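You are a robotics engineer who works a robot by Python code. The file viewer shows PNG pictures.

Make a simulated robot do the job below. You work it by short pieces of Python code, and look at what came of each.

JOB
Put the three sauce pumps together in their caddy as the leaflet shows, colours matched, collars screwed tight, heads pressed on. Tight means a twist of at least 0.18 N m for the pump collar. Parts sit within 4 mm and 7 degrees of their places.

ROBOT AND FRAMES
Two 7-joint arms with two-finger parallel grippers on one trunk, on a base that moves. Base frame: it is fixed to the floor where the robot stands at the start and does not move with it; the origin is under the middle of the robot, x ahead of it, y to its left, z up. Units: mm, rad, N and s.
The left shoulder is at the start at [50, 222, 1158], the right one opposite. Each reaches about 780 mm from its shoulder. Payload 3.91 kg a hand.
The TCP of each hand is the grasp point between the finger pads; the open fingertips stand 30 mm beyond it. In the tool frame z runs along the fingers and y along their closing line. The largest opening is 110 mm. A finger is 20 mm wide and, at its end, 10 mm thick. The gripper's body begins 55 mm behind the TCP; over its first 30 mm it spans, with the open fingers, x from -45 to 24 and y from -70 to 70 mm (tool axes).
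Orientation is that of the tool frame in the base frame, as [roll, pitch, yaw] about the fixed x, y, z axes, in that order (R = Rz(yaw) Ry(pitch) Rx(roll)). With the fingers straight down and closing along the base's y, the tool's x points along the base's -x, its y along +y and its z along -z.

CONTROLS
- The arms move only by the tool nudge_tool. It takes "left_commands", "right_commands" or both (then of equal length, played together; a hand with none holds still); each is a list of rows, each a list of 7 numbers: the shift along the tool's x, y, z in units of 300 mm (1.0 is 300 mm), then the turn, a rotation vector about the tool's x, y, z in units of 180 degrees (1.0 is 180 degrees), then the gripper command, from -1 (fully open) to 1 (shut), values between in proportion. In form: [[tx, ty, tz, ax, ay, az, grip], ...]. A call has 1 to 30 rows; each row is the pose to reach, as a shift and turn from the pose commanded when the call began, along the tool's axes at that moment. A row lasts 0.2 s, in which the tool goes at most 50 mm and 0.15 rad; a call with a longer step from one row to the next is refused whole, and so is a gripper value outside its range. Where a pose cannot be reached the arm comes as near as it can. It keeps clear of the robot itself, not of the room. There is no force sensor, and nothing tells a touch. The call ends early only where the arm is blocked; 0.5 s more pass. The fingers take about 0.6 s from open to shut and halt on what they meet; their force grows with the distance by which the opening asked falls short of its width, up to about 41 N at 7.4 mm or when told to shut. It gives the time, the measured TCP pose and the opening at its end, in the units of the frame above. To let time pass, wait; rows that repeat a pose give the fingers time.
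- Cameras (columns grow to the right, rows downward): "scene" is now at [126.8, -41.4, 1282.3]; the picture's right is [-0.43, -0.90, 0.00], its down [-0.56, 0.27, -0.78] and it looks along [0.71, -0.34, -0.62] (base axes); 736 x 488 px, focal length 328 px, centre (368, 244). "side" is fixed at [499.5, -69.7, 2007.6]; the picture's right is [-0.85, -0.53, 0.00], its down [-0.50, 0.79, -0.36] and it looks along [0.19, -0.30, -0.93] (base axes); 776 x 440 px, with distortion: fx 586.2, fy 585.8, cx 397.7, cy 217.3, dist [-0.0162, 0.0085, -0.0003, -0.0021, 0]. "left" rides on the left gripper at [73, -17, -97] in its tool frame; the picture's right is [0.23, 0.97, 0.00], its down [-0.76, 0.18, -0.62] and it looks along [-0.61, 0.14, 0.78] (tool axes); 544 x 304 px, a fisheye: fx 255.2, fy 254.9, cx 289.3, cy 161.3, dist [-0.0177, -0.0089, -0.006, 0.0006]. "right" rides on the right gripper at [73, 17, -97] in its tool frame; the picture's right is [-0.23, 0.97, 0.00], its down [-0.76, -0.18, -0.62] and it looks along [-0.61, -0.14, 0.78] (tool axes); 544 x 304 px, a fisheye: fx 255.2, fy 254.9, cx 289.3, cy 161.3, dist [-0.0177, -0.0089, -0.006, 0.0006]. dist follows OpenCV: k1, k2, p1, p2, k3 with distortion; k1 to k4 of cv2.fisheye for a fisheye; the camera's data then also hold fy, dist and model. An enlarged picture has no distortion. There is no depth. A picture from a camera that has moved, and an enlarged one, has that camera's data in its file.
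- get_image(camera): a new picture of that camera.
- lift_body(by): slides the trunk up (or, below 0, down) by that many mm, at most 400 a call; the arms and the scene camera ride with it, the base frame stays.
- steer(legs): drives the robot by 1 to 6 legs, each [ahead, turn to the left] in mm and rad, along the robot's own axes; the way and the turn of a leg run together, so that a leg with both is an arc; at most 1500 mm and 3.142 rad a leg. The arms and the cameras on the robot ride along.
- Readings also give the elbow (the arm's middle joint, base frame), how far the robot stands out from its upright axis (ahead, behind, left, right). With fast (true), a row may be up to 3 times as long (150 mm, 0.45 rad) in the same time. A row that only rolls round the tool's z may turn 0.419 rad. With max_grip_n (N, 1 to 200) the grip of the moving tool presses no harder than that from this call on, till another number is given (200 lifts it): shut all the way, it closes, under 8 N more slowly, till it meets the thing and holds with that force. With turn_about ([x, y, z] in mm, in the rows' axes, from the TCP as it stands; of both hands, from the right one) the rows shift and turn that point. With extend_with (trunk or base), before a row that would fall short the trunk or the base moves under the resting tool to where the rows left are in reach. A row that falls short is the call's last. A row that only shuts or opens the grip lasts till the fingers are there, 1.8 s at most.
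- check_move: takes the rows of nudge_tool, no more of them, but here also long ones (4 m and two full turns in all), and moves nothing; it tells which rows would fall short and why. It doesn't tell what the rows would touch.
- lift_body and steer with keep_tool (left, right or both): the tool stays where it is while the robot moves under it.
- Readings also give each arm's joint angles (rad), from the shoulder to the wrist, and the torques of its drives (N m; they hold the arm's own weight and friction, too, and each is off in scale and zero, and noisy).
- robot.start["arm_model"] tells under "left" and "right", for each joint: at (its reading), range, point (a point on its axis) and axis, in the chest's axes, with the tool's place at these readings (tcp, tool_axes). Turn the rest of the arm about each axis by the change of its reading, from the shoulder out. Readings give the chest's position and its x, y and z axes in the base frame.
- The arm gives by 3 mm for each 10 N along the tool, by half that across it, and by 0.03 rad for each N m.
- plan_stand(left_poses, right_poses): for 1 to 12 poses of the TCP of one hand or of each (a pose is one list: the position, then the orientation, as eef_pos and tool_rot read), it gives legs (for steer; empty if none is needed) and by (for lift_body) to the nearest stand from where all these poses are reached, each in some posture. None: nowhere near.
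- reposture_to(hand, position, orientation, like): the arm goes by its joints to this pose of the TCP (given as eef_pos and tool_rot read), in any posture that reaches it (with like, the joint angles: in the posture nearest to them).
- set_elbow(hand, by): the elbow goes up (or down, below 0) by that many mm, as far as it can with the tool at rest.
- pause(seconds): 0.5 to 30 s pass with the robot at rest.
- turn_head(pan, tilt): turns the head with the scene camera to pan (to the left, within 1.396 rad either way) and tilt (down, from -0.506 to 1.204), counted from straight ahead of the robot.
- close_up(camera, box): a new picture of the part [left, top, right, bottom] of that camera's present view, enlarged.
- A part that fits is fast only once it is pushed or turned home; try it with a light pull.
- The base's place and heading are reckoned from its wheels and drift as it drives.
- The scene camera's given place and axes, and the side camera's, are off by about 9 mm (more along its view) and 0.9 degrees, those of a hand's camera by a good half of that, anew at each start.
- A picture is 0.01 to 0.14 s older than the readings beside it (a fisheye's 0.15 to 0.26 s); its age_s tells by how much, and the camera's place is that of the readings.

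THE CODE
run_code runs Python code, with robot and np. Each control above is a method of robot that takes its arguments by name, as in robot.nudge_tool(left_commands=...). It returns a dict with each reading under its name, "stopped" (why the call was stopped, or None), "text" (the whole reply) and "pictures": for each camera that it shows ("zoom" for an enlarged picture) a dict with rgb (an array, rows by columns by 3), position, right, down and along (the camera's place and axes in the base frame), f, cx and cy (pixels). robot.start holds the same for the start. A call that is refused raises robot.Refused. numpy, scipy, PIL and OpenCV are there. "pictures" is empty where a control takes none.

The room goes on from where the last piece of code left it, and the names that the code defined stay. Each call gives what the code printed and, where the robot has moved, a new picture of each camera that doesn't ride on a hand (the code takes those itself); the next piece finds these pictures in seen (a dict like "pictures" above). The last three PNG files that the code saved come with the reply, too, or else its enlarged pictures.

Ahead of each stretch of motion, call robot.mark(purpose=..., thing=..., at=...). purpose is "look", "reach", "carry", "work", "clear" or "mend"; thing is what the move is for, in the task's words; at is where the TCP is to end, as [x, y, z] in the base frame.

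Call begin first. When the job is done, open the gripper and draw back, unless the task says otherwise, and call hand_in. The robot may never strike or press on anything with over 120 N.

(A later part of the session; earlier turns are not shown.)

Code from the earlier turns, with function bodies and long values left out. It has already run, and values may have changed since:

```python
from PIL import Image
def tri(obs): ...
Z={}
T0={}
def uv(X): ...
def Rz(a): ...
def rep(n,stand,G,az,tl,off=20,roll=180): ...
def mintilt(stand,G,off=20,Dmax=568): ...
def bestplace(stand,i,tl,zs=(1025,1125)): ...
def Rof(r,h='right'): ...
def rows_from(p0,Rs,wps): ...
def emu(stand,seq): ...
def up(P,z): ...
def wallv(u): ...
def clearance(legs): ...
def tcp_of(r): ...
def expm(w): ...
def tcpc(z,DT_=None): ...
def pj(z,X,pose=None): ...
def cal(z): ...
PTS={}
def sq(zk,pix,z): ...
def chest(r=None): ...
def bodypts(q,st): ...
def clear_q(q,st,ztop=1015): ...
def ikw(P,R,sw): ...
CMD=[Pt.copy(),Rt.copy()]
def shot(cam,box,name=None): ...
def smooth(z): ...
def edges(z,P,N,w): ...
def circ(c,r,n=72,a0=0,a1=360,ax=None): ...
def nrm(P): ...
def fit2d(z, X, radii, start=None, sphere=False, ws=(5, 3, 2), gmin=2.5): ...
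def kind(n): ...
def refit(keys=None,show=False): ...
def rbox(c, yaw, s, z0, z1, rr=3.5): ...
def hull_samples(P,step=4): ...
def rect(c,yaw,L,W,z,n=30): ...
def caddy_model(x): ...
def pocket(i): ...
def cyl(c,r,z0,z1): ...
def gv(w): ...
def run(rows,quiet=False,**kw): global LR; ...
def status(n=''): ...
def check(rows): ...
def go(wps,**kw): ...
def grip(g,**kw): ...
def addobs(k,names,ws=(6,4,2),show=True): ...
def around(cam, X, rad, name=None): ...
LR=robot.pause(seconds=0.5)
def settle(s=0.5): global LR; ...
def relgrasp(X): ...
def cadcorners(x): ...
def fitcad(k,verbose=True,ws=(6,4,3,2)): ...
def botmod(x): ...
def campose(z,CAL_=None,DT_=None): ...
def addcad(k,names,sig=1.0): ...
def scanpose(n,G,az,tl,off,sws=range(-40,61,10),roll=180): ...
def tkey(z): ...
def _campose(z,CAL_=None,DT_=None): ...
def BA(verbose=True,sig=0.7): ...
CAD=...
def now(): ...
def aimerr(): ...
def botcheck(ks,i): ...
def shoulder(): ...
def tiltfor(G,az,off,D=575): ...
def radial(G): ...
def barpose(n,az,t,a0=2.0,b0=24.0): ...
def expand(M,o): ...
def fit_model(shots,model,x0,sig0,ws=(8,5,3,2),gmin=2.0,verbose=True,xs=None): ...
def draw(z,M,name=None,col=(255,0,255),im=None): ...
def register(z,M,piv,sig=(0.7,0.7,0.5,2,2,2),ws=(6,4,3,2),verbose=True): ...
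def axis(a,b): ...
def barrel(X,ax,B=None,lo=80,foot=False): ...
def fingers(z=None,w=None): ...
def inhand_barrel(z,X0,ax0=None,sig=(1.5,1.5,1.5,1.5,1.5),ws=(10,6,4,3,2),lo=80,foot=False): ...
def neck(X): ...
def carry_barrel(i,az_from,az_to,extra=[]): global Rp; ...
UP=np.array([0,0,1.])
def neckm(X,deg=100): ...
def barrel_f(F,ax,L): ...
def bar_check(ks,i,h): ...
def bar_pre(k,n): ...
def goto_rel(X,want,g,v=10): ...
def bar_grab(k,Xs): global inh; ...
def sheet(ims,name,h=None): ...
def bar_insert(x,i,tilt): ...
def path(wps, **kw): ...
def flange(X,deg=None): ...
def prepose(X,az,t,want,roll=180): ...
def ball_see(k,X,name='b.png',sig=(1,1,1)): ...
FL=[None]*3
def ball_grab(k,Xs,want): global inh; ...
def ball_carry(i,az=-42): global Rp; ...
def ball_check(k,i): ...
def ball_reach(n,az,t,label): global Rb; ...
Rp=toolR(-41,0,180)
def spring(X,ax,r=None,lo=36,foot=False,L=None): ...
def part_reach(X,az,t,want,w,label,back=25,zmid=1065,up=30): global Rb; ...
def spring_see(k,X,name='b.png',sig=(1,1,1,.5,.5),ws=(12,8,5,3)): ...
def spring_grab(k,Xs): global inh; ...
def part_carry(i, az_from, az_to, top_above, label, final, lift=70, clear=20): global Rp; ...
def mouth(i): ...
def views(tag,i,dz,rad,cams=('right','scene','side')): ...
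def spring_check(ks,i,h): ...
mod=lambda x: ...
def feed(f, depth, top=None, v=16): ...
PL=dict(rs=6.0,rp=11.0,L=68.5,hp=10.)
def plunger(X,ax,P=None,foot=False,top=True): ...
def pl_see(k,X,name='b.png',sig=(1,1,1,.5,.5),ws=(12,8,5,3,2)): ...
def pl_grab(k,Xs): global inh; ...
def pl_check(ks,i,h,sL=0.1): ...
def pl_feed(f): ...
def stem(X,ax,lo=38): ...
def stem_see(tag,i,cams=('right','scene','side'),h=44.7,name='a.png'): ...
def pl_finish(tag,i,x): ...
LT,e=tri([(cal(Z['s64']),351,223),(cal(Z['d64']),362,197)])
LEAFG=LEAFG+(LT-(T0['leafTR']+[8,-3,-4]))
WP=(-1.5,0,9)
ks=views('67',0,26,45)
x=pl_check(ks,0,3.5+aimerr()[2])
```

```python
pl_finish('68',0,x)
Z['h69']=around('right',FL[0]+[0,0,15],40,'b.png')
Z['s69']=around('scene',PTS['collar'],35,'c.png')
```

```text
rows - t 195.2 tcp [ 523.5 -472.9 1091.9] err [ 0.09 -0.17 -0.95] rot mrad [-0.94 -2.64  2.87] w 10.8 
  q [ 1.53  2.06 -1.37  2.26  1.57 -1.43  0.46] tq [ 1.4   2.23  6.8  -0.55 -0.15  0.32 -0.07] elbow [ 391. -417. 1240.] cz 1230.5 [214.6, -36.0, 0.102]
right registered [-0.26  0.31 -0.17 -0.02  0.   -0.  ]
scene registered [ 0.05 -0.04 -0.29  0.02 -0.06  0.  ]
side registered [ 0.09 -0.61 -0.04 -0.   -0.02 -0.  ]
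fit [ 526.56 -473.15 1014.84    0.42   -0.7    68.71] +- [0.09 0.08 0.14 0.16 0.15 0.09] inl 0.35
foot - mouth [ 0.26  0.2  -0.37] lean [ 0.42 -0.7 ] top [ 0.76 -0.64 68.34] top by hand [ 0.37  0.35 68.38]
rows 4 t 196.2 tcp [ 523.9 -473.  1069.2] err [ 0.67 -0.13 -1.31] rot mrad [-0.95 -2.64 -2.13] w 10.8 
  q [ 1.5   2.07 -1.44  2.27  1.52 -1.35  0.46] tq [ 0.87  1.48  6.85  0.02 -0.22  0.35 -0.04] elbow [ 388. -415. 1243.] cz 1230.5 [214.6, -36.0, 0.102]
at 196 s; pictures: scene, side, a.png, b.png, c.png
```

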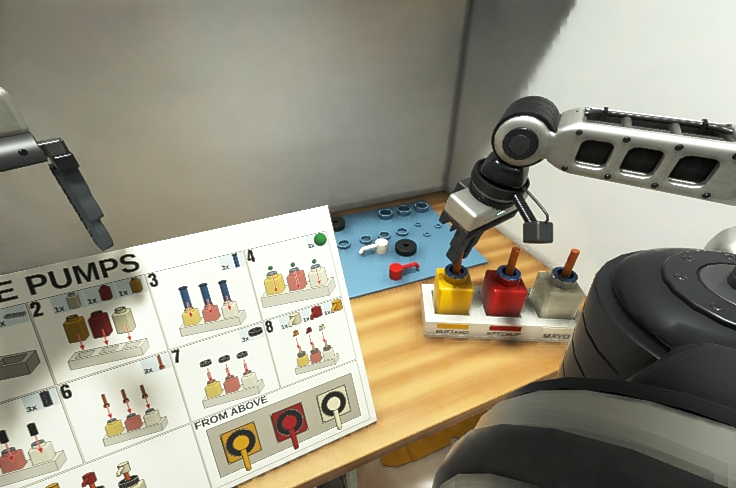

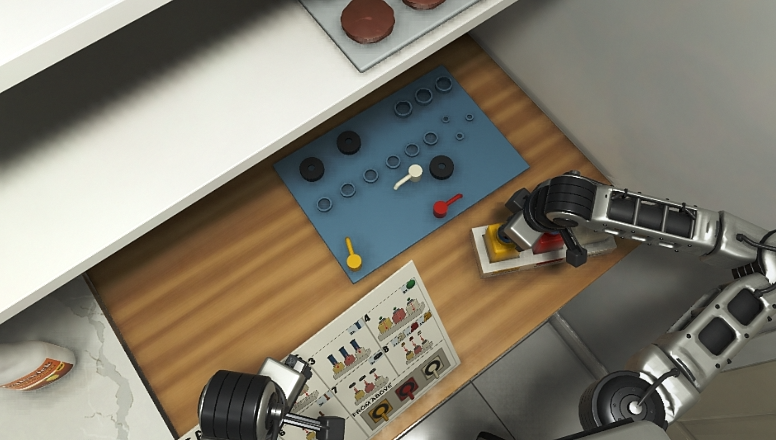

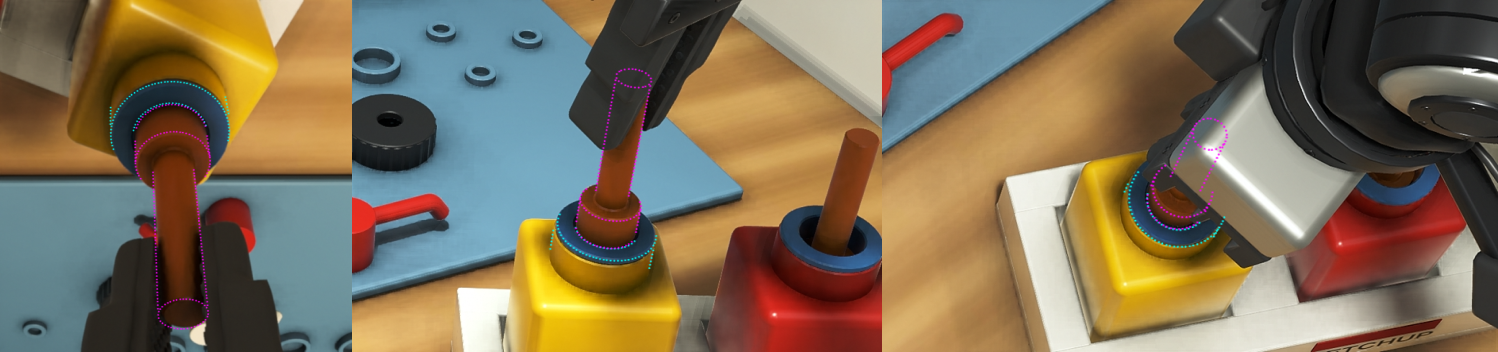

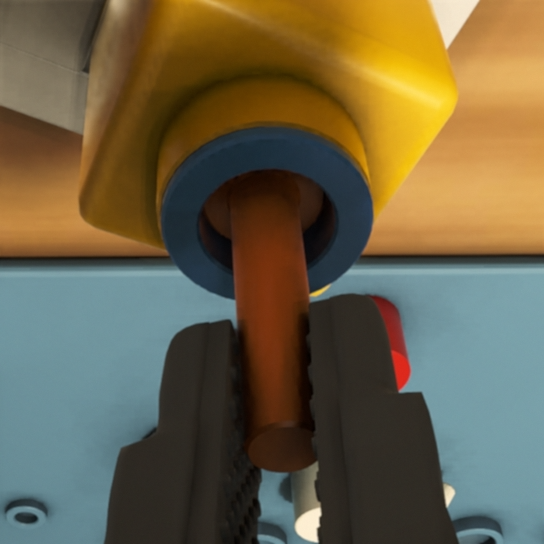

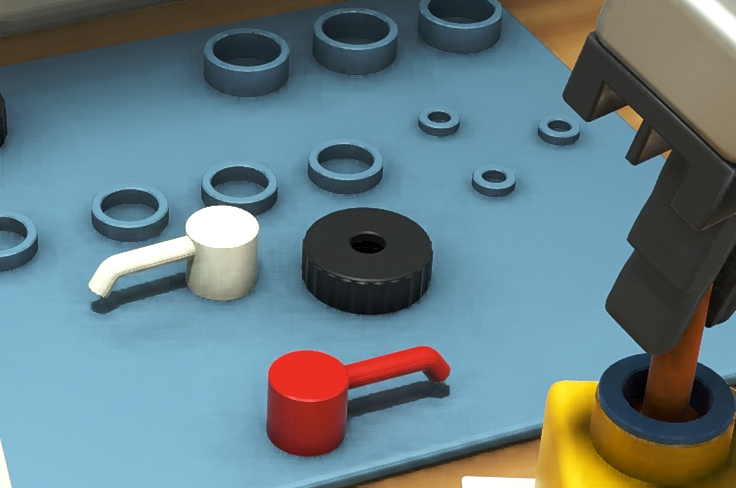

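```python
robot.mark(purpose='clear',thing='third plunger',at=[float(a) for a in CMD[0]+[0,0,55]])
grip(gv(24),quiet=True)
x=stem_see('70',0,name='c.png')
WC=(0,0,17.5)
part_reach(PTS['collar'],25,0,WC,62,'first collar',back=28,zmid=1095,up=58)
CO=dict(R=25.,h=15.3,rh=6.7)
def collar(X,ax,C=None,foot=True):
    C=C or CO; M=[('curve',circ(X,C['rh'],ax=ax)),('arc',X,ax,C['R']-0.4,-1,75),('cyl',X-ax*1.5,X-ax*(C['h']-1.5),C['R'])]
    if foot: M.append(('arc',X-ax*C['h'],ax,C['R']-0.2,1,75))
    return M
Z['h71']=around('right',PTS['collar']-[0,0,5],40)
mod=lambda x:collar(x[:3],UP,dict(R=x[3],h=x[4],rh=x[5]))
x=fit_model([Z['h71']],mod,[*PTS['collar'],25,15.3,6.7],[1,1,.7,1,1,.3],ws=(10,6,4,3,2)); print(x[:3]-PTS['collar'])
draw(Z['h71'],mod(x)+fingers(),'b.png')
Z['d71']=around('side',FL[1]+[0,0,20],100,'a.png'); Z['s71']=around('scene',FL[1]+[0,0,0],90)
```

```text
right registered [-0.43  0.6  -0.22  0.02 -0.01  0.  ]
scene registered [ 0.12 -0.25 -0.13  0.01 -0.02  0.  ]
side registered [-0.01 -0.89  0.08  0.   -0.02  0.  ]
fit [ 526.87 -473.15 1060.4     0.25   -0.3 ] +- [0.17 0.11 0.16 0.43 0.29] inl 0.29
stem top - mouth [ 0.56  0.2  45.2 ] lean [ 0.25 -0.3 ]
rows 14 t 200.1 tcp [ 711.  -565.4  967.6] err [-1.19  1.12 -1.3 ] rot mrad [-0.11 -1.16  4.26] w 61.8 
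  q [ 1.23  1.21 -1.32  1.    1.51 -1.45 -0.56] tq [13.06  7.79  6.1   0.9  -0.09  0.14 -0.04] elbow [ 597. -303. 1200.] cz 1230.0 [214.6, -36.0, 0.102]
rows - t 200.6 tcp [ 710.8 -565.5  967.5] err [-1.39  1.02 -1.4 ] rot mrad [-0.11 -1.16  2.26] w 61.8 
  q [ 1.23  1.22 -1.32  1.    1.51 -1.45 -0.56] tq [12.92  7.73  6.16  0.79 -0.03  0.02 -0.07] elbow [ 597. -303. 1200.] cz 1230.0 [214.6, -36.0, 0.102]
fit [ 712.61 -566.11  923.55   24.78   15.19    6.83] +- [0.36 0.1  0.64 0.12 0.48 0.08] inl 0.45
[0.41 0.41 0.15]
at 201 s; pictures: scene, side, c.png, b.png, a.png
```

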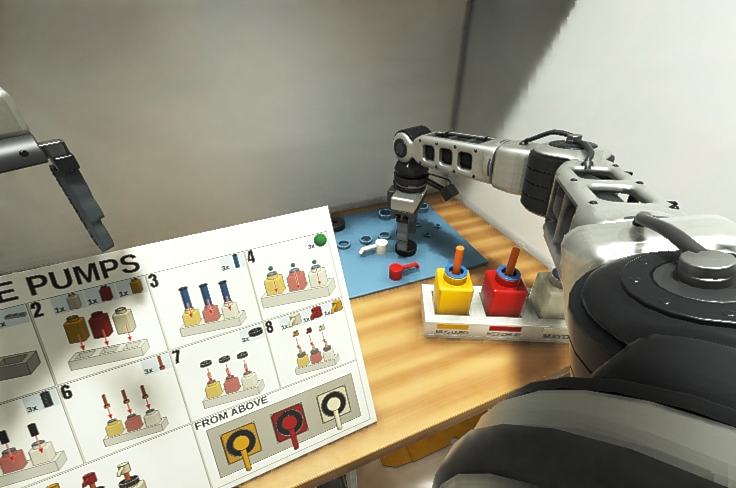

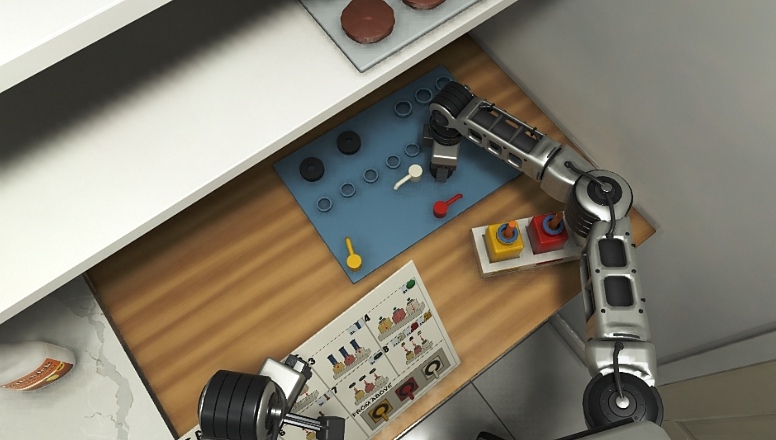

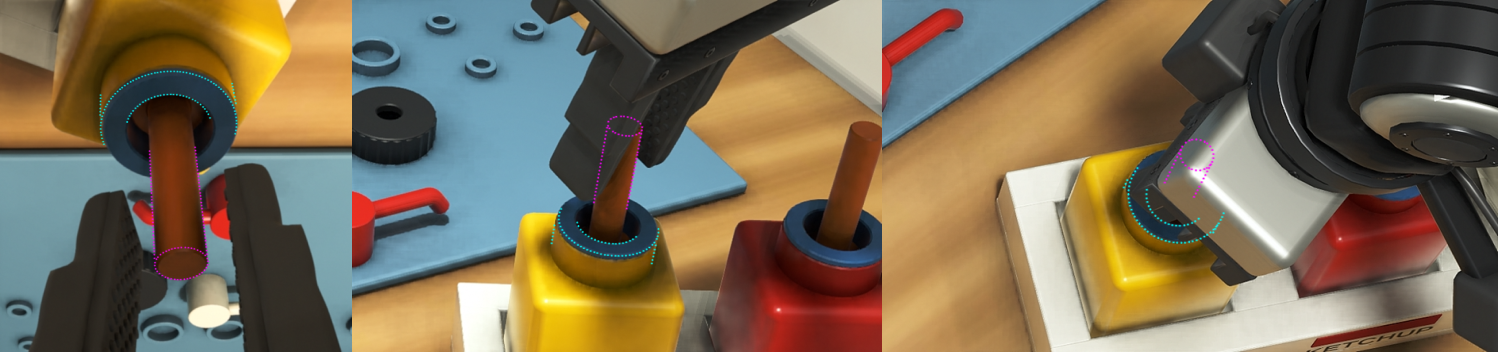

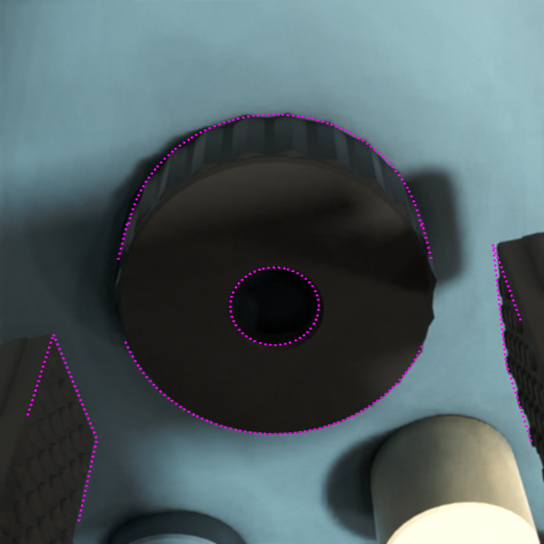

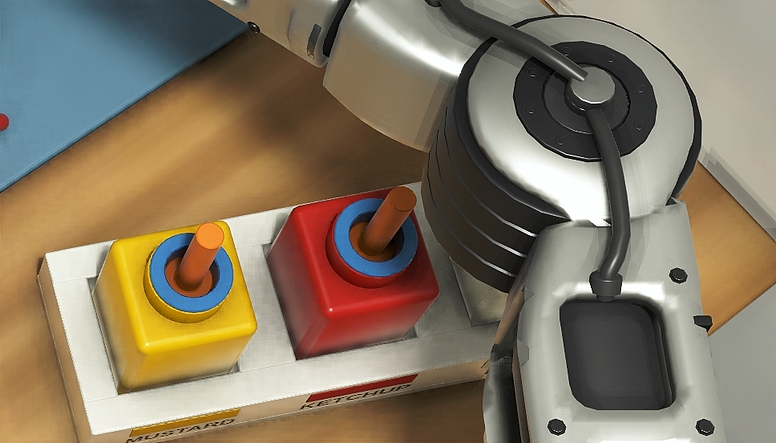

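```python
CO.update(R=24.8,h=15.2,rh=6.8)
def body(c,yaw): return [('hull',rbox(c,np.radians(yaw),55.2,942,997.4))]
def neckside(c): return [('arc',np.r_[c[:2],997.6],UP,18.8,1,70),('cyl',np.r_[c[:2],1010],np.r_[c[:2],999],18.8)]
PUMP={}
def pumpfit(i,ks):
    mod=lambda x:body(x[:2],x[2])+neckside(x[:2])+[('arc',np.r_[x[3:5],FL[i][2]],UP,18.3,1,110),('arc',np.r_[x[3:5],FL[i][2]],UP,11.55,1,110)]+stem(np.r_[x[5:7],x[7]],axis(x[8],x[9]))
    x=fit_model([Z[k] for k in ks],mod,[*FL[i][:2],CAD[2],*FL[i][:2],*FL[i][:2],1060.4,0,0],[1,1,1,1,1,1.5,1.5,.5,1.5,1.5],ws=(6,4,3,2),verbose=False)
    PUMP[i]=dict(b=x[:2],yaw=x[2],f=np.r_[x[3:5],FL[i][2]],s=x[5:8],ax=axis(x[8],x[9])); print(i,'body-pocket',x[:2]-pocket(i)[:2],'yaw',x[2]-CAD[2],'flange-body',x[3:5]-x[:2],'stem-body',x[5:7]-x[:2],x[7],x[8:])
    return [draw(Z[k],mod(x)) for k in ks]
register(Z['s71'],caddy_model(CAD),pocket(0)); register(Z['d71'],caddy_model(CAD),pocket(0))
a=pumpfit(0,['s71','d71']); b=pumpfit(1,['s71','d71']); c=pumpfit(2,['ri58','sc58','si58'])
sheet(c[:2],'a.png',544)
Xs=x[:3]
def col_see(k,X,name='b.png',sig=(1,1,1,.3,.3),ws=(10,6,4,3,2)):
    Z[k]=around('right',X-[0,0,5],40); x=fit_model([Z[k]],lambda x:collar(x[:3],axis(x[3],x[4])),[*X,0,0],sig,ws=ws); p,R=tcpc(Z[k])
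    print('seen - guess',x[:3]-X,'in hand',R.T@(x[:3]-p)); draw(Z[k],collar(x[:3],axis(x[3],x[4]))+fingers(),name); return x
goto_rel(Xs,WC,gv(62),14); grip(1.0,max_grip_n=20)
x=col_see('h72',Xs); p,R=tcpc(Z['h72']); inh=R.T@(x[:3]-p)
```

```text
scene registered [-0.03 -0.47  0.31 -0.7   0.49  0.51]
side registered [ 0.2  -0.33  0.09 -0.19  0.05  0.41]
0 body-pocket [-0.29 -1.35] yaw -0.3668514541732222 flange-body [-0.76  1.39] stem-body [-0.15  0.31] 1060.063288249785 [-0.15  0.7 ]
1 body-pocket [ 0.32 -0.1 ] yaw -0.49066910755908566 flange-body [-0.07  0.84] stem-body [ 0.11 -0.21] 1059.9823802106143 [0.15 0.17]
2 body-pocket [-0.12  0.26] yaw -0.01675956730405659 flange-body [-0.96  0.19] stem-body [-1.07 -0.58] 1060.5485135929885 [0.06 0.23]
rows 1 t 202.8 tcp [ 714.1 -567.2  942.5] err [ 0.12 -0.07  0.05] rot mrad [-0.11 -1.16  4.26] w 48.2 
  q [ 1.18  1.18 -1.32  0.94  1.52 -1.39 -0.59] tq [12.9   8.54  5.81  0.76 -0.12  0.13 -0.04] elbow [ 601. -290. 1185.] cz 1230.0 [214.6, -36.0, 0.102]
fit [ 713.2  -567.29  925.11    0.05    0.09] +- [0.2  0.06 0.31 0.28 0.27] inl 0.46
seen - guess [ 0.6  -1.18  1.56] in hand [ 0.87  0.31 17.38]
at 203 s; pictures: scene, side, a.png, b.png
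```

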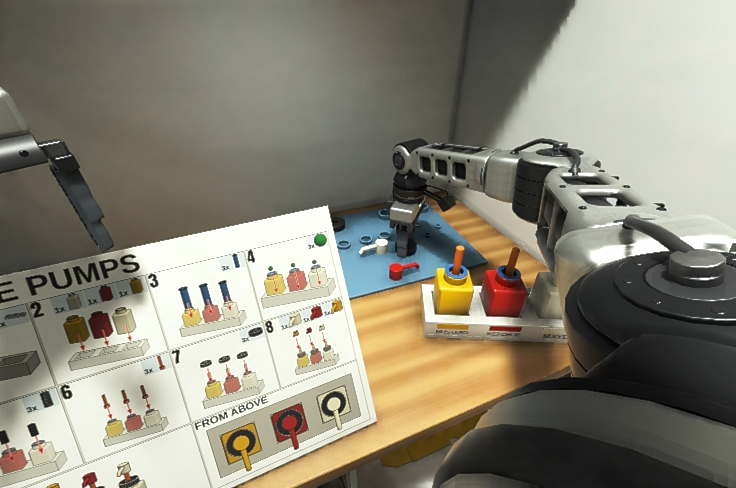

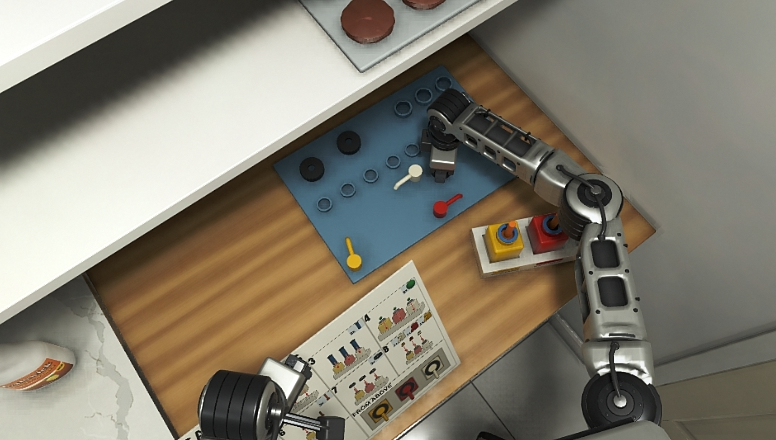

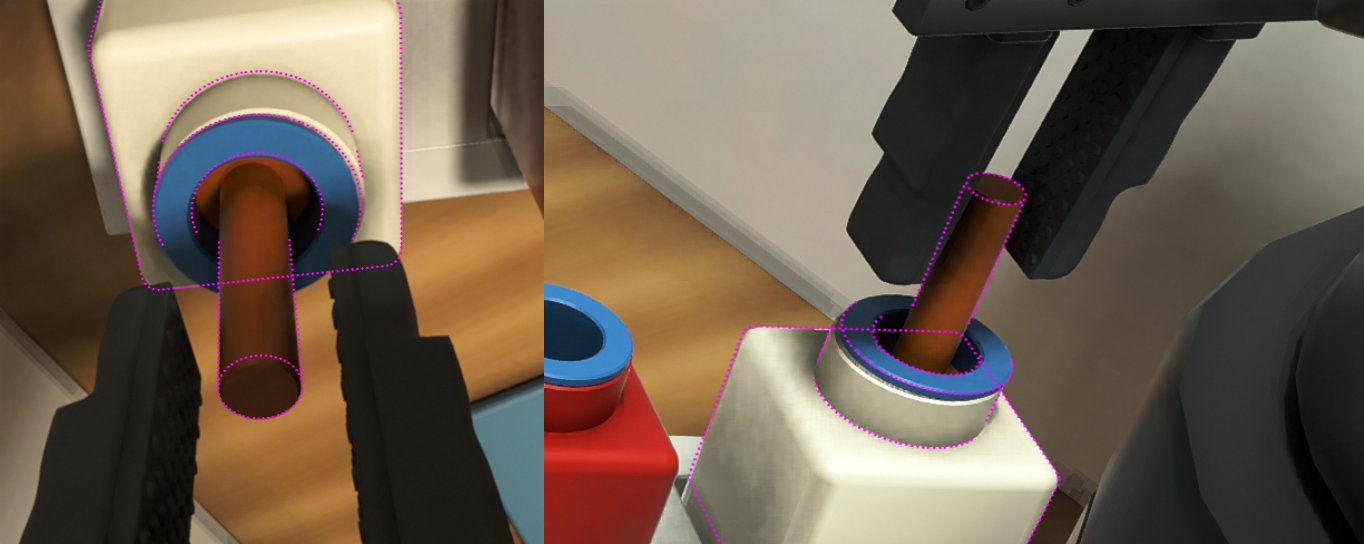

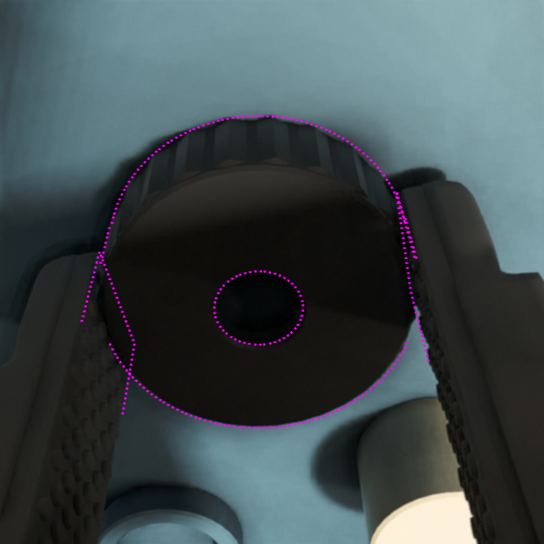

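```python
def col_carry(i,az_from,az_to,label,lift=100):
    global Rp
    Rp=Rz(np.radians(az_to-az_from))@CMD[1]; tp=PUMP[i]['s']+[0,0,7.5]-Rp@inh; p0=CMD[0].copy(); d=tp-p0; d[2]=0; L=np.linalg.norm(d); d/=L
    robot.mark(purpose='carry',thing=label,at=[float(tp[0]),float(tp[1]),float(tp[2]-45)])
    go([(p0+[0,0,lift],CMD[1],1.0,35),(np.r_[(p0+0.42*L*d)[:2],tp[2]+34],Rp,1.0),(tp+[0,0,34],Rp,1.0),(tp,Rp,1.0,12)],blend=25,amax=12)
    settle()
def pumpm(i,lo=(40,22)):
    P=PUMP[i]; return body(P['b'],P['yaw'])+neckside(P['b'])+[('arc',P['f'],UP,18.3,1,70)]
def col_check(tag,i,h,cams=('right','scene','side'),rad=48,dz=32):
    ks=[]; P=PUMP[i]
    for c in cams:
        k=c[:2]+tag; Z[k]=around(c,FL[i]+[0,0,dz if c!='right' else dz-12],rad); M=pumpm(i)
        if c=='scene': M=M+[('cyl',P['s']-P['ax']*42,P['s']-P['ax']*28,6.0),('arc',P['f'],UP,11.55,1,70)]
        register(Z[k],M,FL[i],sig=(1.5,1.5,0.7,1,1,1),ws=(12,8,5,3,2) if c=='right' else (6,4,2)); ks.append(k)
    p,R=now(); g=p+R@inh+Z[ks[0]]['corr'][:3]
    x=fit_model([Z[k] for k in ks[:2]],lambda x:collar(x[:3],axis(x[3],x[4])),[*g,0,0],[1.5,1.5,1,.7,.7],ws=(8,5,3,2))
    print('collar top - stem top',x[:3]-P['s'],'by hand',g-P['s'],'lean',x[3:],'collar - neck',x[:2]-P['b'],'z',x[2])
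    sheet([draw(Z[k],collar(x[:3],axis(x[3],x[4])),im=draw(Z[k],pumpm(i),col=(0,255,255))) for k in ks],'a.png',544); return x
col_carry(2,25,25,'first collar')
x=col_check('73',2,7.5,('right','scene'))
```

```text
rows 16 t 206.2 tcp [ 401.7 -591.5 1085.9] err [-0.82 -0.41  0.47] rot mrad [ 1.87 -0.23  2.26] w 48.2 
  q [ 1.45  2.31 -1.38  1.95  1.69 -1.64 -0.68] tq [-2.41  3.73  7.67 -0.12 -0.08  0.09 -0.09] elbow [ 316. -409. 1253.] cz 1228.7 [214.6, -36.0, 0.102]
rows - t 206.7 tcp [ 400.1 -591.1 1087.3] err [-2.42 -0.01  1.87] rot mrad [-0.11 -1.16  2.26] w 48.2 
  q [ 1.45  2.31 -1.37  1.95  1.69 -1.64 -0.68] tq [-3.21  3.2   7.4  -0.57 -0.03  0.02 -0.07] elbow [ 316. -409. 1253.] cz 1228.7 [214.6, -36.0, 0.102]
right registered [ 1.46 -0.02 -0.05 -0.29 -0.13 -0.05]
scene registered [ 0.42  0.78 -0.05 -0.01 -0.12  0.02]
fit [ 401.26 -591.07 1069.01    0.3     0.29] +- [0.09 0.07 0.14 0.4  0.41] inl 0.35
collar top - stem top [-0.34  0.1   8.46] by hand [-0.94 -0.04  9.31] lean [0.3  0.29] collar - neck [-1.41 -0.48] z 1069.0075578243095
at 207 s; pictures: scene, side, a.png
```

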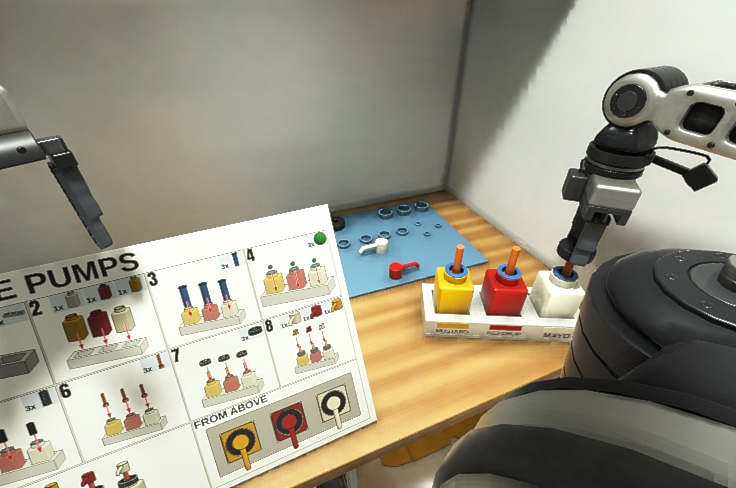

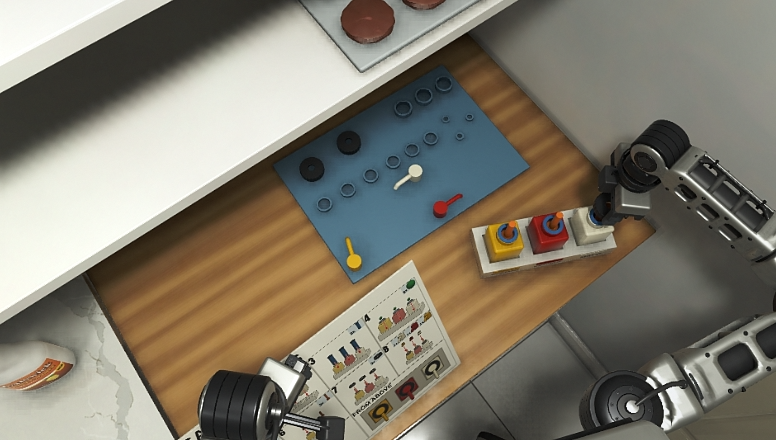

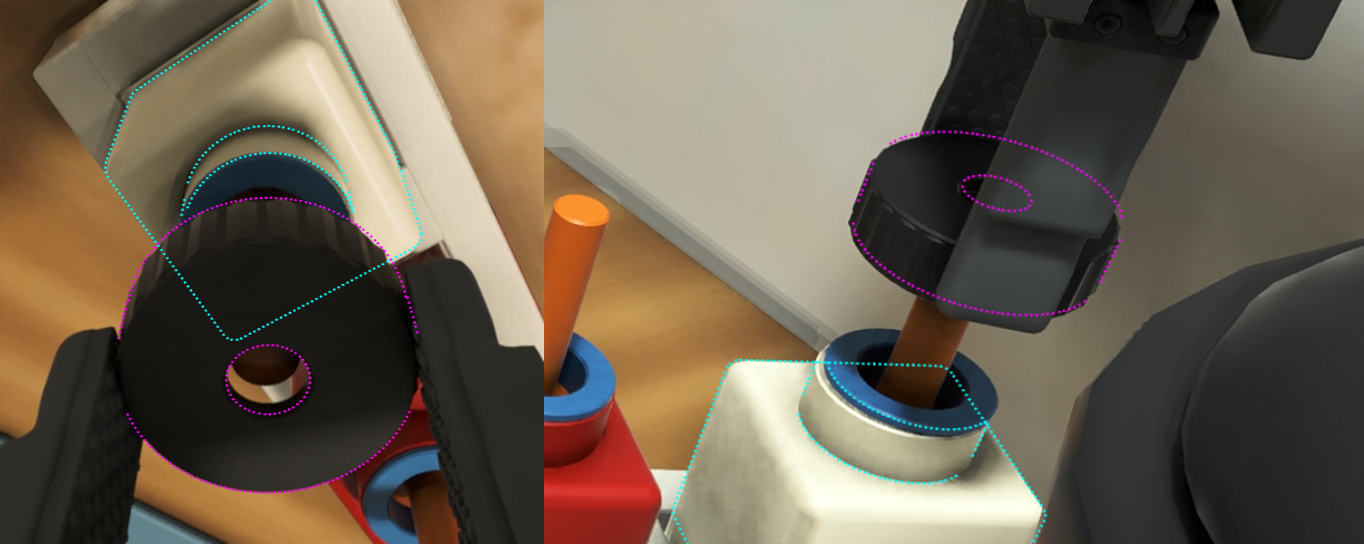

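```python
d=x[:3]-PUMP[2]['s']; dn=x[:2]-PUMP[2]['b']; p0=CMD[0].copy()
go([(p0+[-d[0],-d[1],-4],Rp,1.0,4),(p0+[-d[0],-d[1],-12],Rp,1.0,5),(p0+[-dn[0]*.8,-dn[1]*.8,1031.5-x[2]],Rp,1.0,12)],amax=7,blend=1.5); settle()
x=col_check('74',2,0,('right','scene'),rad=40,dz=18)
```

```text
rows 7 t 208.6 tcp [ 404.3 -591.7 1048.9] err [ 0.65 -1.    0.97] rot mrad [-0.11 -1.16  4.26] w 48.2 
  q [ 1.45  2.3  -1.51  1.96  1.63 -1.52 -0.67] tq [-3.49  2.24  7.84 -0.31  0.1   0.04 -0.03] elbow [ 318. -414. 1251.] cz 1228.7 [214.6, -36.0, 0.102]
rows - t 209.1 tcp [ 404.5 -591.6 1049. ] err [ 0.85 -0.9   1.07] rot mrad [-0.11 -1.16  2.26] w 48.2 
  q [ 1.45  2.3  -1.5   1.96  1.64 -1.52 -0.67] tq [-3.07  2.31  7.56 -0.22  0.    0.14 -0.07] elbow [ 318. -414. 1251.] cz 1228.7 [214.6, -36.0, 0.102]
right registered [-0.85  0.81  0.26 -0.02 -0.03  0.  ]
scene registered [-0.48  1.29 -0.27  0.01 -0.02 -0.02]
fit [ 403.39 -590.82 1030.82    0.26    0.17] +- [0.1  0.08 0.17 0.42 0.48] inl 0.24
collar top - stem top [  1.79   0.35 -29.73] by hand [  1.15   0.3  -28.68] lean [0.26 0.17] collar - neck [ 0.72 -0.23] z 1030.821645088413
at 209 s; pictures: scene, side, a.png
```

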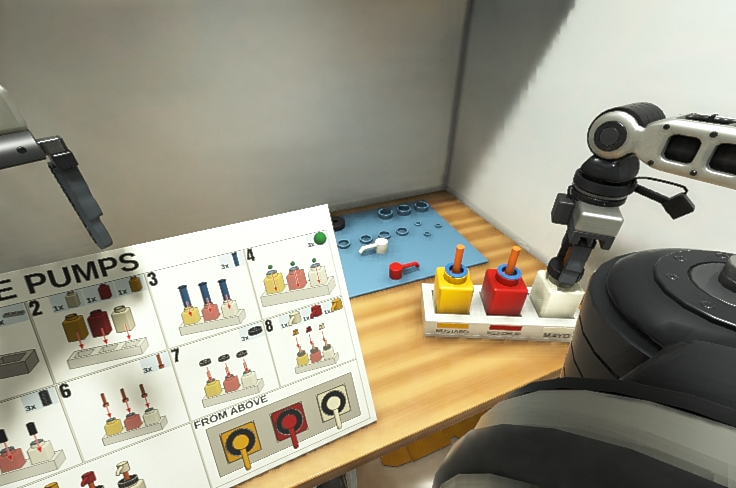

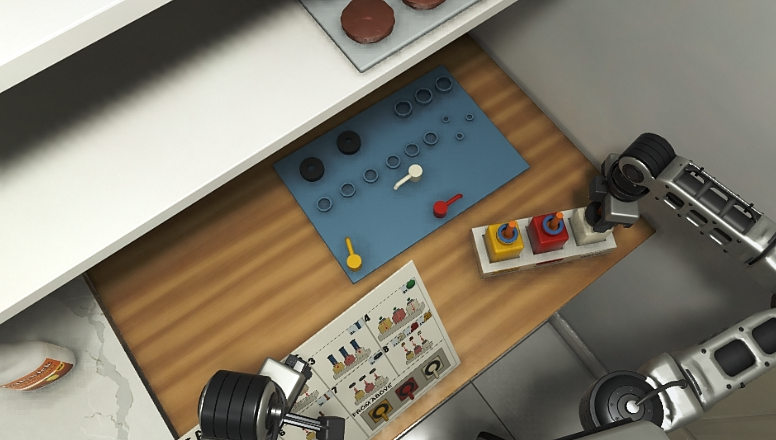

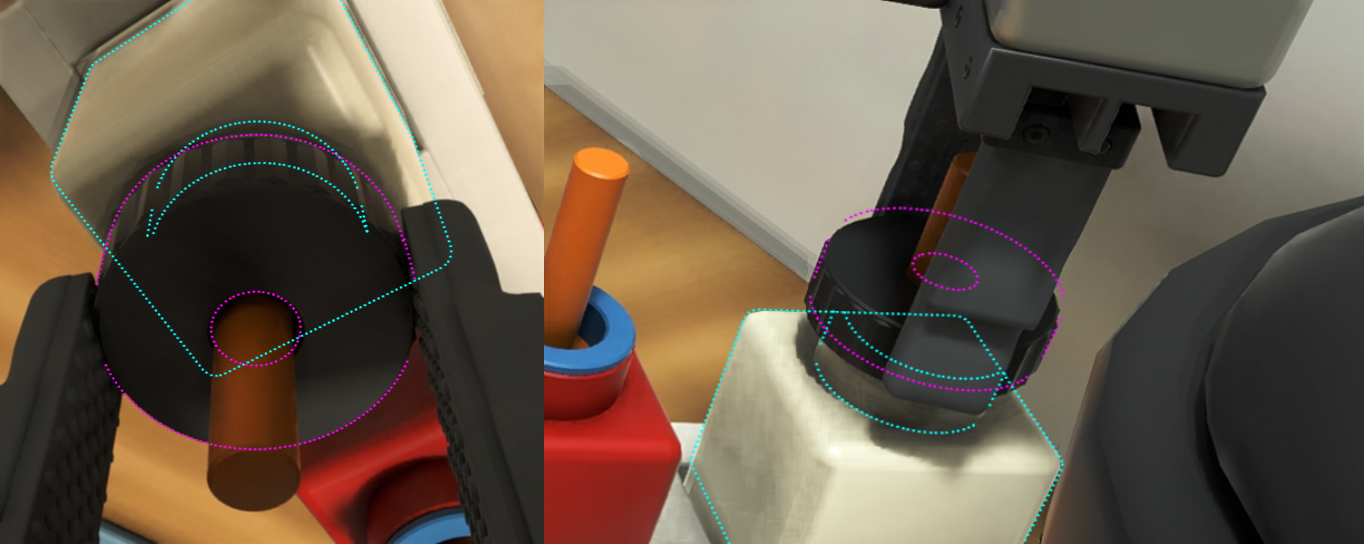

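```python
def fz():
    # rough vertical force from the arm's torques against a reference
    return np.array(LR['right_joint torques'])
go([(CMD[0]+[-0.5,0.1,-2],Rp,1.0,3),(CMD[0]+[-0.5,0.1,-8],Rp,1.0,3)],amax=5,blend=1); settle()
x=col_check('75',2,0,('right','scene'),rad=40,dz=14)
```

```text
rows 4 t 209.9 tcp [ 402.7 -590.4 1046.9] err [-0.45  0.2   6.97] rot mrad [-1.08 -3.82  2.26] w 48.2 
  q [ 1.47  2.3  -1.51  1.96  1.63 -1.52 -0.68] tq [-4.81  1.41  1.7   1.12  0.28  0.31 -0.06] elbow [ 317. -414. 1248.] cz 1228.1 [214.6, -36.0, 0.102]
rows - t 210.4 tcp [ 402.8 -590.3 1046.9] err [-0.35  0.3   6.97] rot mrad [-2.83 -2.43  2.26] w 48.2 
  q [ 1.47  2.3  -1.51  1.96  1.63 -1.52 -0.67] tq [-4.36  1.76  2.12  1.04  0.43  0.16 -0.08] elbow [ 318. -412. 1245.] cz 1227.9 [214.6, -36.0, 0.102]
right registered [-0.21 -0.18  0.13  0.09  0.01 -0.01]
scene registered [-0.31  0.17 -0.23 -0.01  0.01 -0.04]
fit [ 403.37 -590.7  1027.34    0.03    0.2 ] +- [0.08 0.07 0.13 0.41 0.44] inl 0.34
collar top - stem top [  1.77   0.47 -33.2 ] by hand [  0.11   0.55 -30.9 ] lean [0.03 0.2 ] collar - neck [ 0.69 -0.11] z 1027.3440674472502
at 210 s; pictures: scene, side, a.png
```

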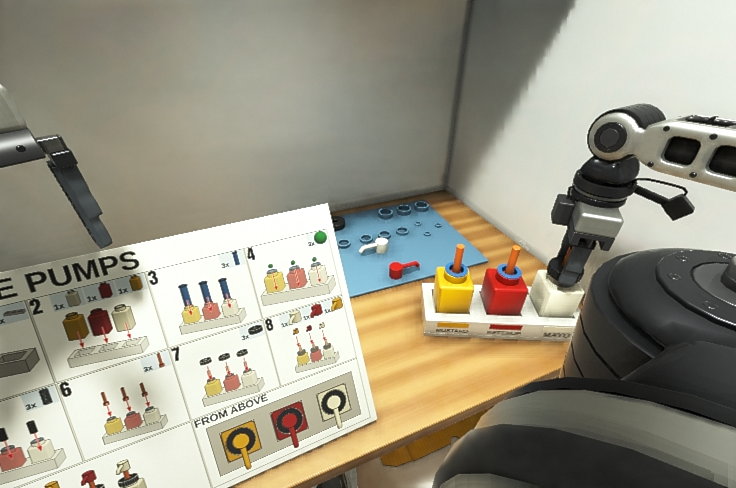

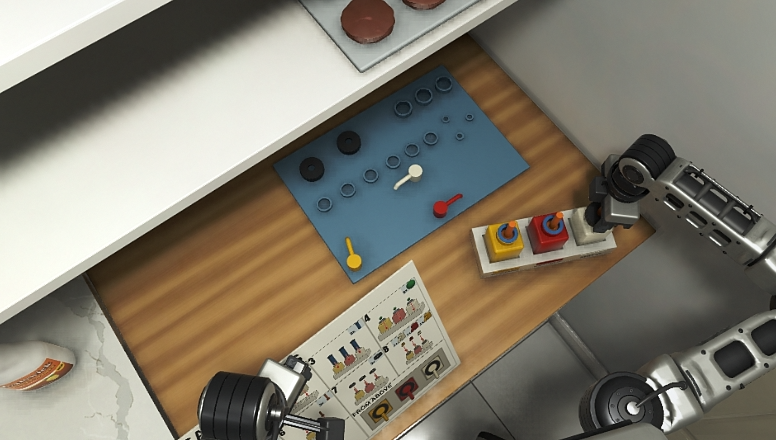

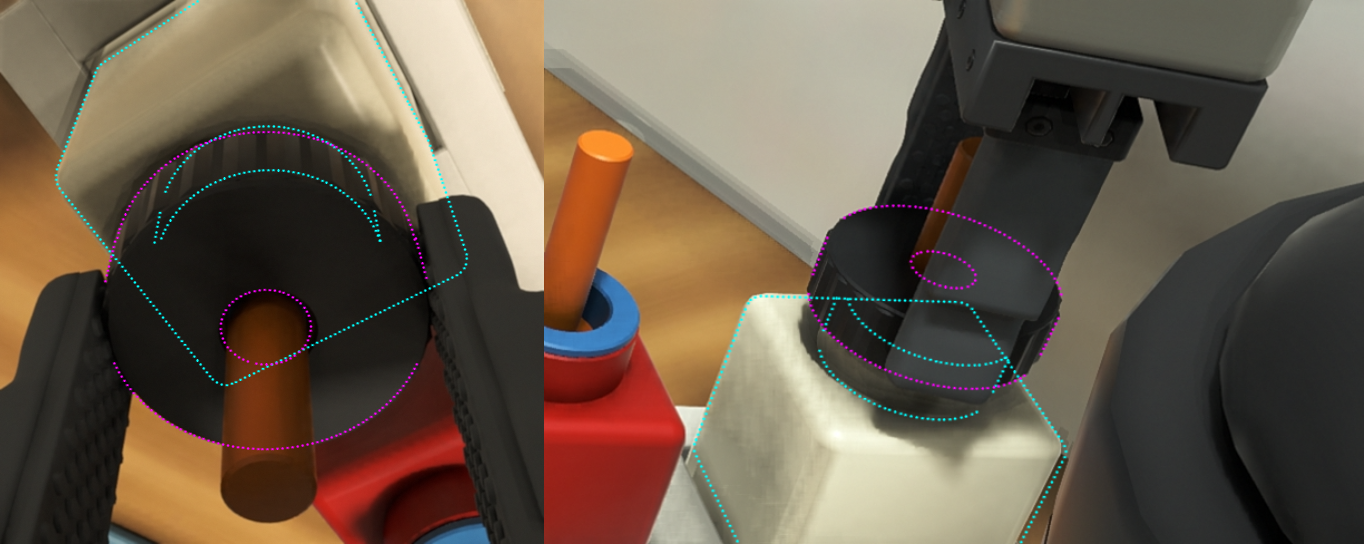

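```python
for t in ['73','74','75']:
    z=Z['ri'+t]; p,R=tcpc(z); g=p+R@inh+z['corr'][:3]
    x=fit_model([z],lambda x:collar(x[:3],axis(x[3],x[4])),[*g,0,0],[1.5,1.5,2,.7,.7],ws=(8,5,3,2),verbose=False); print(t,'in hand',R.T@(x[:3]-z['corr'][:3]-p),x[3:],'world',x[:3]-np.r_[PUMP[2]['b'],0])
    x=fit_model([Z['sc'+t]],lambda x:collar(x[:3],axis(x[3],x[4])),[*PUMP[2]['b'],g[2]-1,0,0],[.6,.6,3,.7,.7],ws=(10,8,5,3,2),verbose=False); print('   scene',x[:3]-np.r_[PUMP[2]['b'],0],x[3:])
Z['d75']=around('side',FL[2],30); Z['s75']=around('scene',FL[2],25)
br=lambda z,g=0.6:(255*(z['rgb']/255.)**g).astype(np.uint8)
sheet([br(Z['s75']),br(Z['d75'])],'a.png',488)
Image.fromarray(br(around('right',FL[2]+[0,0,8],30))).save('b.png')
```

```text
73 in hand [ 0.24  0.17 18.26] [0.34 0.35] world [  -1.39   -0.48 1068.99]
   scene [  -1.1     0.01 1067.89] [0.02 0.19]
74 in hand [ 0.37  0.13 18.29] [0.28 0.18] world [   0.6    -0.24 1030.97]
   scene [   1.      0.4  1028.43] [-0.03  0.1 ]
75 in hand [ 0.98  0.48 17.27] [0.53 0.18] world [  -1.14    0.07 1029.76]
   scene [   0.65    0.38 1027.58] [-0.17  0.16]
at 210 s; pictures: a.png, b.png
```

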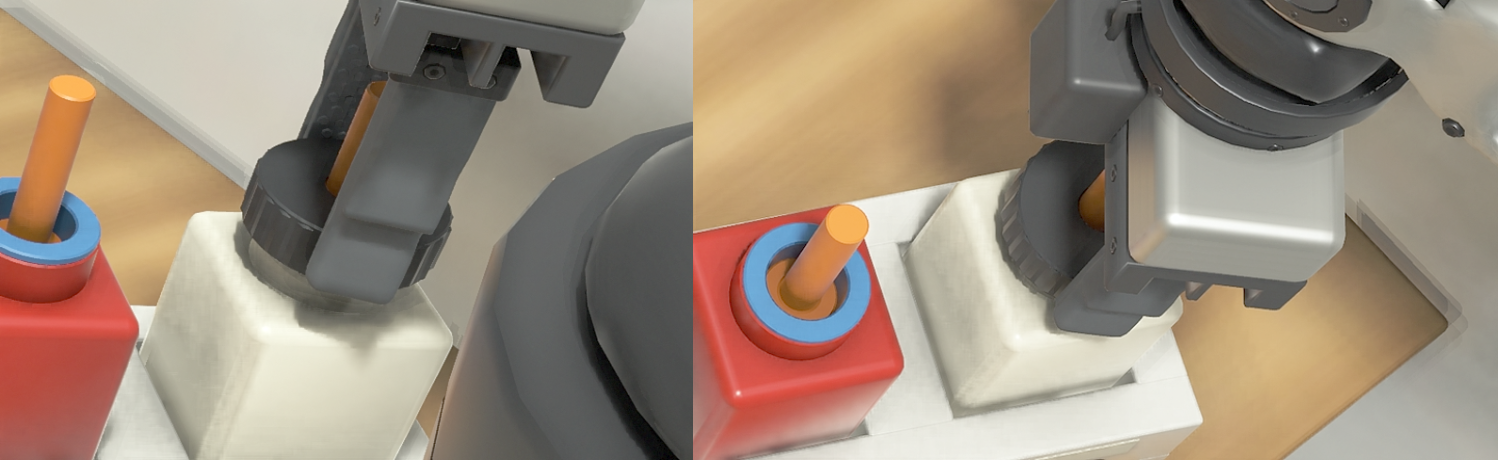

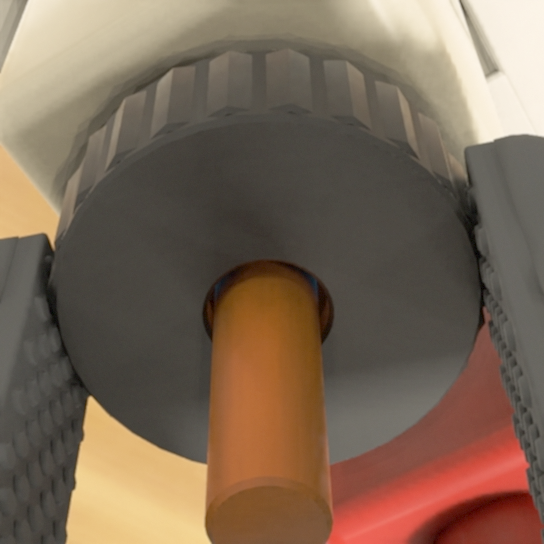

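```python
inh=np.array([0.55,0.2,17.8])
def azof(R): return np.degrees(np.arctan2(-R[1,0],-R[0,0]))
def twist_rows(deg,dz,g=1.0,step=0.25,dz0=0.,dxy=(0,0),ease=True):
    # clockwise from above by deg about the collar's axis; dz: fed evenly; dz0: taken in the first rows
    n=max(int(np.ceil(abs(np.radians(deg))/step*(1.15 if ease else 1))),1); u=np.arange(1,n+1)/n
    if ease and n>3:
        v=np.minimum(1,np.minimum(np.arange(1,n+1),np.arange(n,0,-1))/2.0); u=np.cumsum(v)/v.sum()
    c=CMD[0]+CMD[1]@inh; rows=[]
    for j,a in enumerate(u):
        R=Rz(-np.radians(deg)*a)@CMD[1]; b=min((j+1)/2,1) if n>1 else 1
        rows.append((c+[dxy[0]*b,dxy[1]*b,dz*a+dz0*b]-R@inh,R,g))
    return rows
def colstate(tag,i,name='a.png',z0=None):
    P=PUMP[i]; k='sc'+tag; Z[k]=around('scene',FL[i]+[0,0,-5],45); register(Z[k],body(P['b'],P['yaw']),FL[i],sig=(1.5,1.5,0.5,1,1,10),ws=(6,4,2),verbose=False)
    p,R=now(); z0=(p+R@inh)[2]-1.5 if z0 is None else z0
    x=fit_model([Z[k]],lambda x:collar(x[:3],axis(x[3],x[4])),[*P['b'],z0,0,0],[.4,.4,3,.7,.7],ws=(10,8,5,3,2),verbose=False)
    print('collar z by scene %.2f'%x[2],'by hand %.2f'%(p+R@inh)[2],'lean',x[3:],'reg',Z[k]['corr'],'az %.1f'%azof(R))
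    Z['ri'+tag]=around('right',FL[i]+[0,0,5],32)
    sheet([br(Z['ri'+tag]),draw(Z[k],collar(x[:3],axis(x[3],x[4])),im=br(Z[k],0.75))],name,440); return x
robot.mark(purpose='work',thing='screw the mayo pump collar tight',at=[float(CMD[0][0]),float(CMD[0][1]),1036.])
rows=twist_rows(95,-0.8,dz0=3.0); print(check(rows))
try: run(rows,max_grip_n=12)
except robot.Refused as e:
    print(e); run(twist_rows(95,-0.8,dz0=3.0,step=0.145),max_grip_n=12)
settle(); x=colstate('76',2)
```

```text
every row is in reach
rows 8 t 212.4 tcp [ 402.6 -591.  1044.4] err [0.03 0.24 2.27] rot mrad [-3.96 -0.82  3.14] w 48.4 
  q [ 1.41  2.31 -1.49  1.97  1.65 -1.49  0.98] tq [-4.43  2.52  4.4   0.36  0.75 -0.32 -0.03] elbow [ 318. -411. 1256.] cz 1226.2 [214.6, -36.0, 0.102]
rows - t 212.9 tcp [ 402.5 -591.  1044.4] err [-0.07  0.24  2.27] rot mrad [-3.71  1.41  2.13] w 48.4 
  q [ 1.41  2.31 -1.49  1.97  1.65 -1.49  0.98] tq [-3.82  3.16  4.22  0.58  0.61 -0.2  -0.05] elbow [ 318. -411. 1256.] cz 1226.2 [214.6, -36.0, 0.102]
collar z by scene 1027.16 by hand 1026.60 lean [0.12 0.18] reg [-0.75  0.76  0.06  0.01  0.02  2.07] az -69.9
at 213 s; pictures: scene, side, a.png
```

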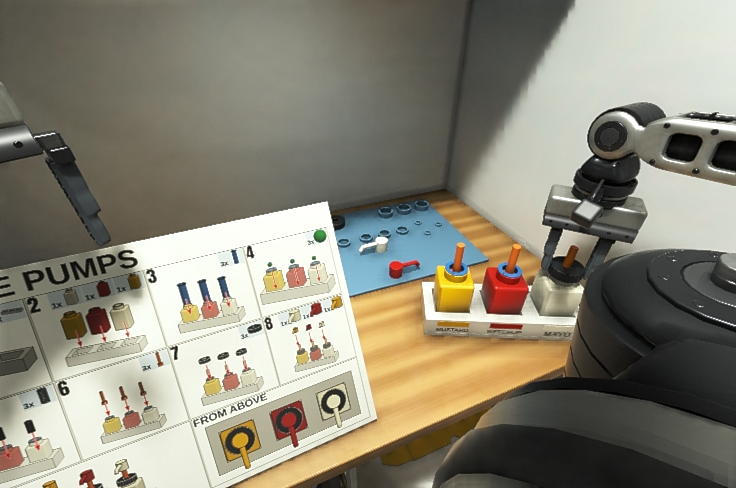

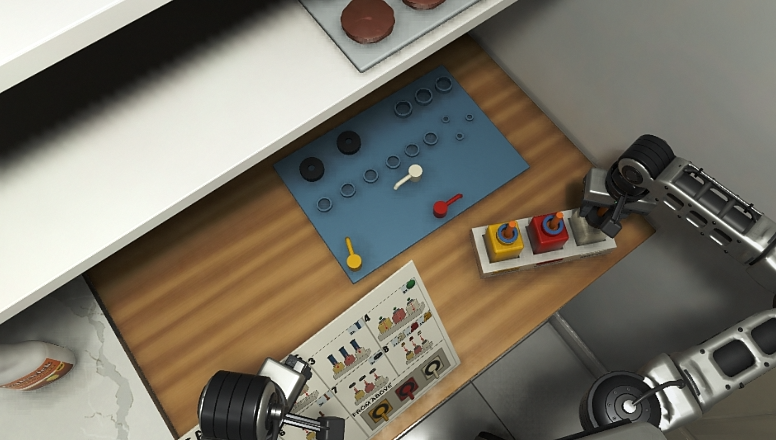

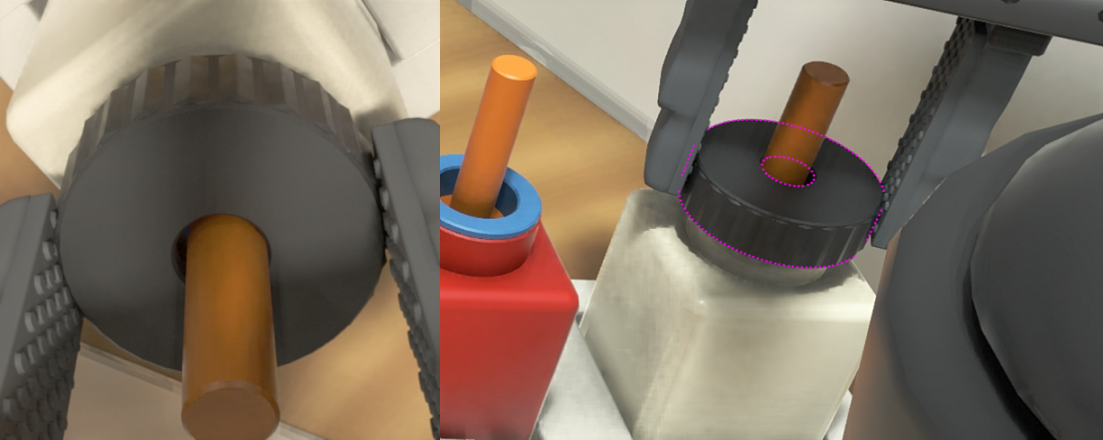

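```python
rows=twist_rows(102,-1.0); print(check(rows)); run(rows)
settle(); x=colstate('77',2,z0=1026.5)
```

```text
every row is in reach
rows 9 t 215.0 tcp [ 402.5 -591.  1044.2] err [ 0.51 -0.47  3.07] rot mrad [-4.12 -3.62  6.37] w 48.4 
  q [ 1.38  2.31 -1.5   1.97  1.66 -1.45  2.76] tq [-4.23  4.26  5.21  0.51  0.37 -0.06 -0.03] elbow [ 315. -410. 1268.] cz 1227.9 [214.6, -36.0, 0.102]
rows - t 215.5 tcp [ 402.4 -590.9 1044.2] err [ 0.41 -0.37  3.07] rot mrad [-4.12 -3.62  6.37] w 48.4 
  q [ 1.38  2.31 -1.5   1.97  1.66 -1.45  2.76] tq [-3.71  4.13  4.98  0.3   0.33 -0.12 -0.05] elbow [ 315. -410. 1268.] cz 1227.8 [214.6, -36.0, 0.102]
collar z by scene 1025.86 by hand 1026.40 lean [-0.06  0.2 ] reg [ 0.09 -0.56  0.16 -0.02  0.04  3.96] az -171.6
at 215 s; pictures: scene, side, a.png
```

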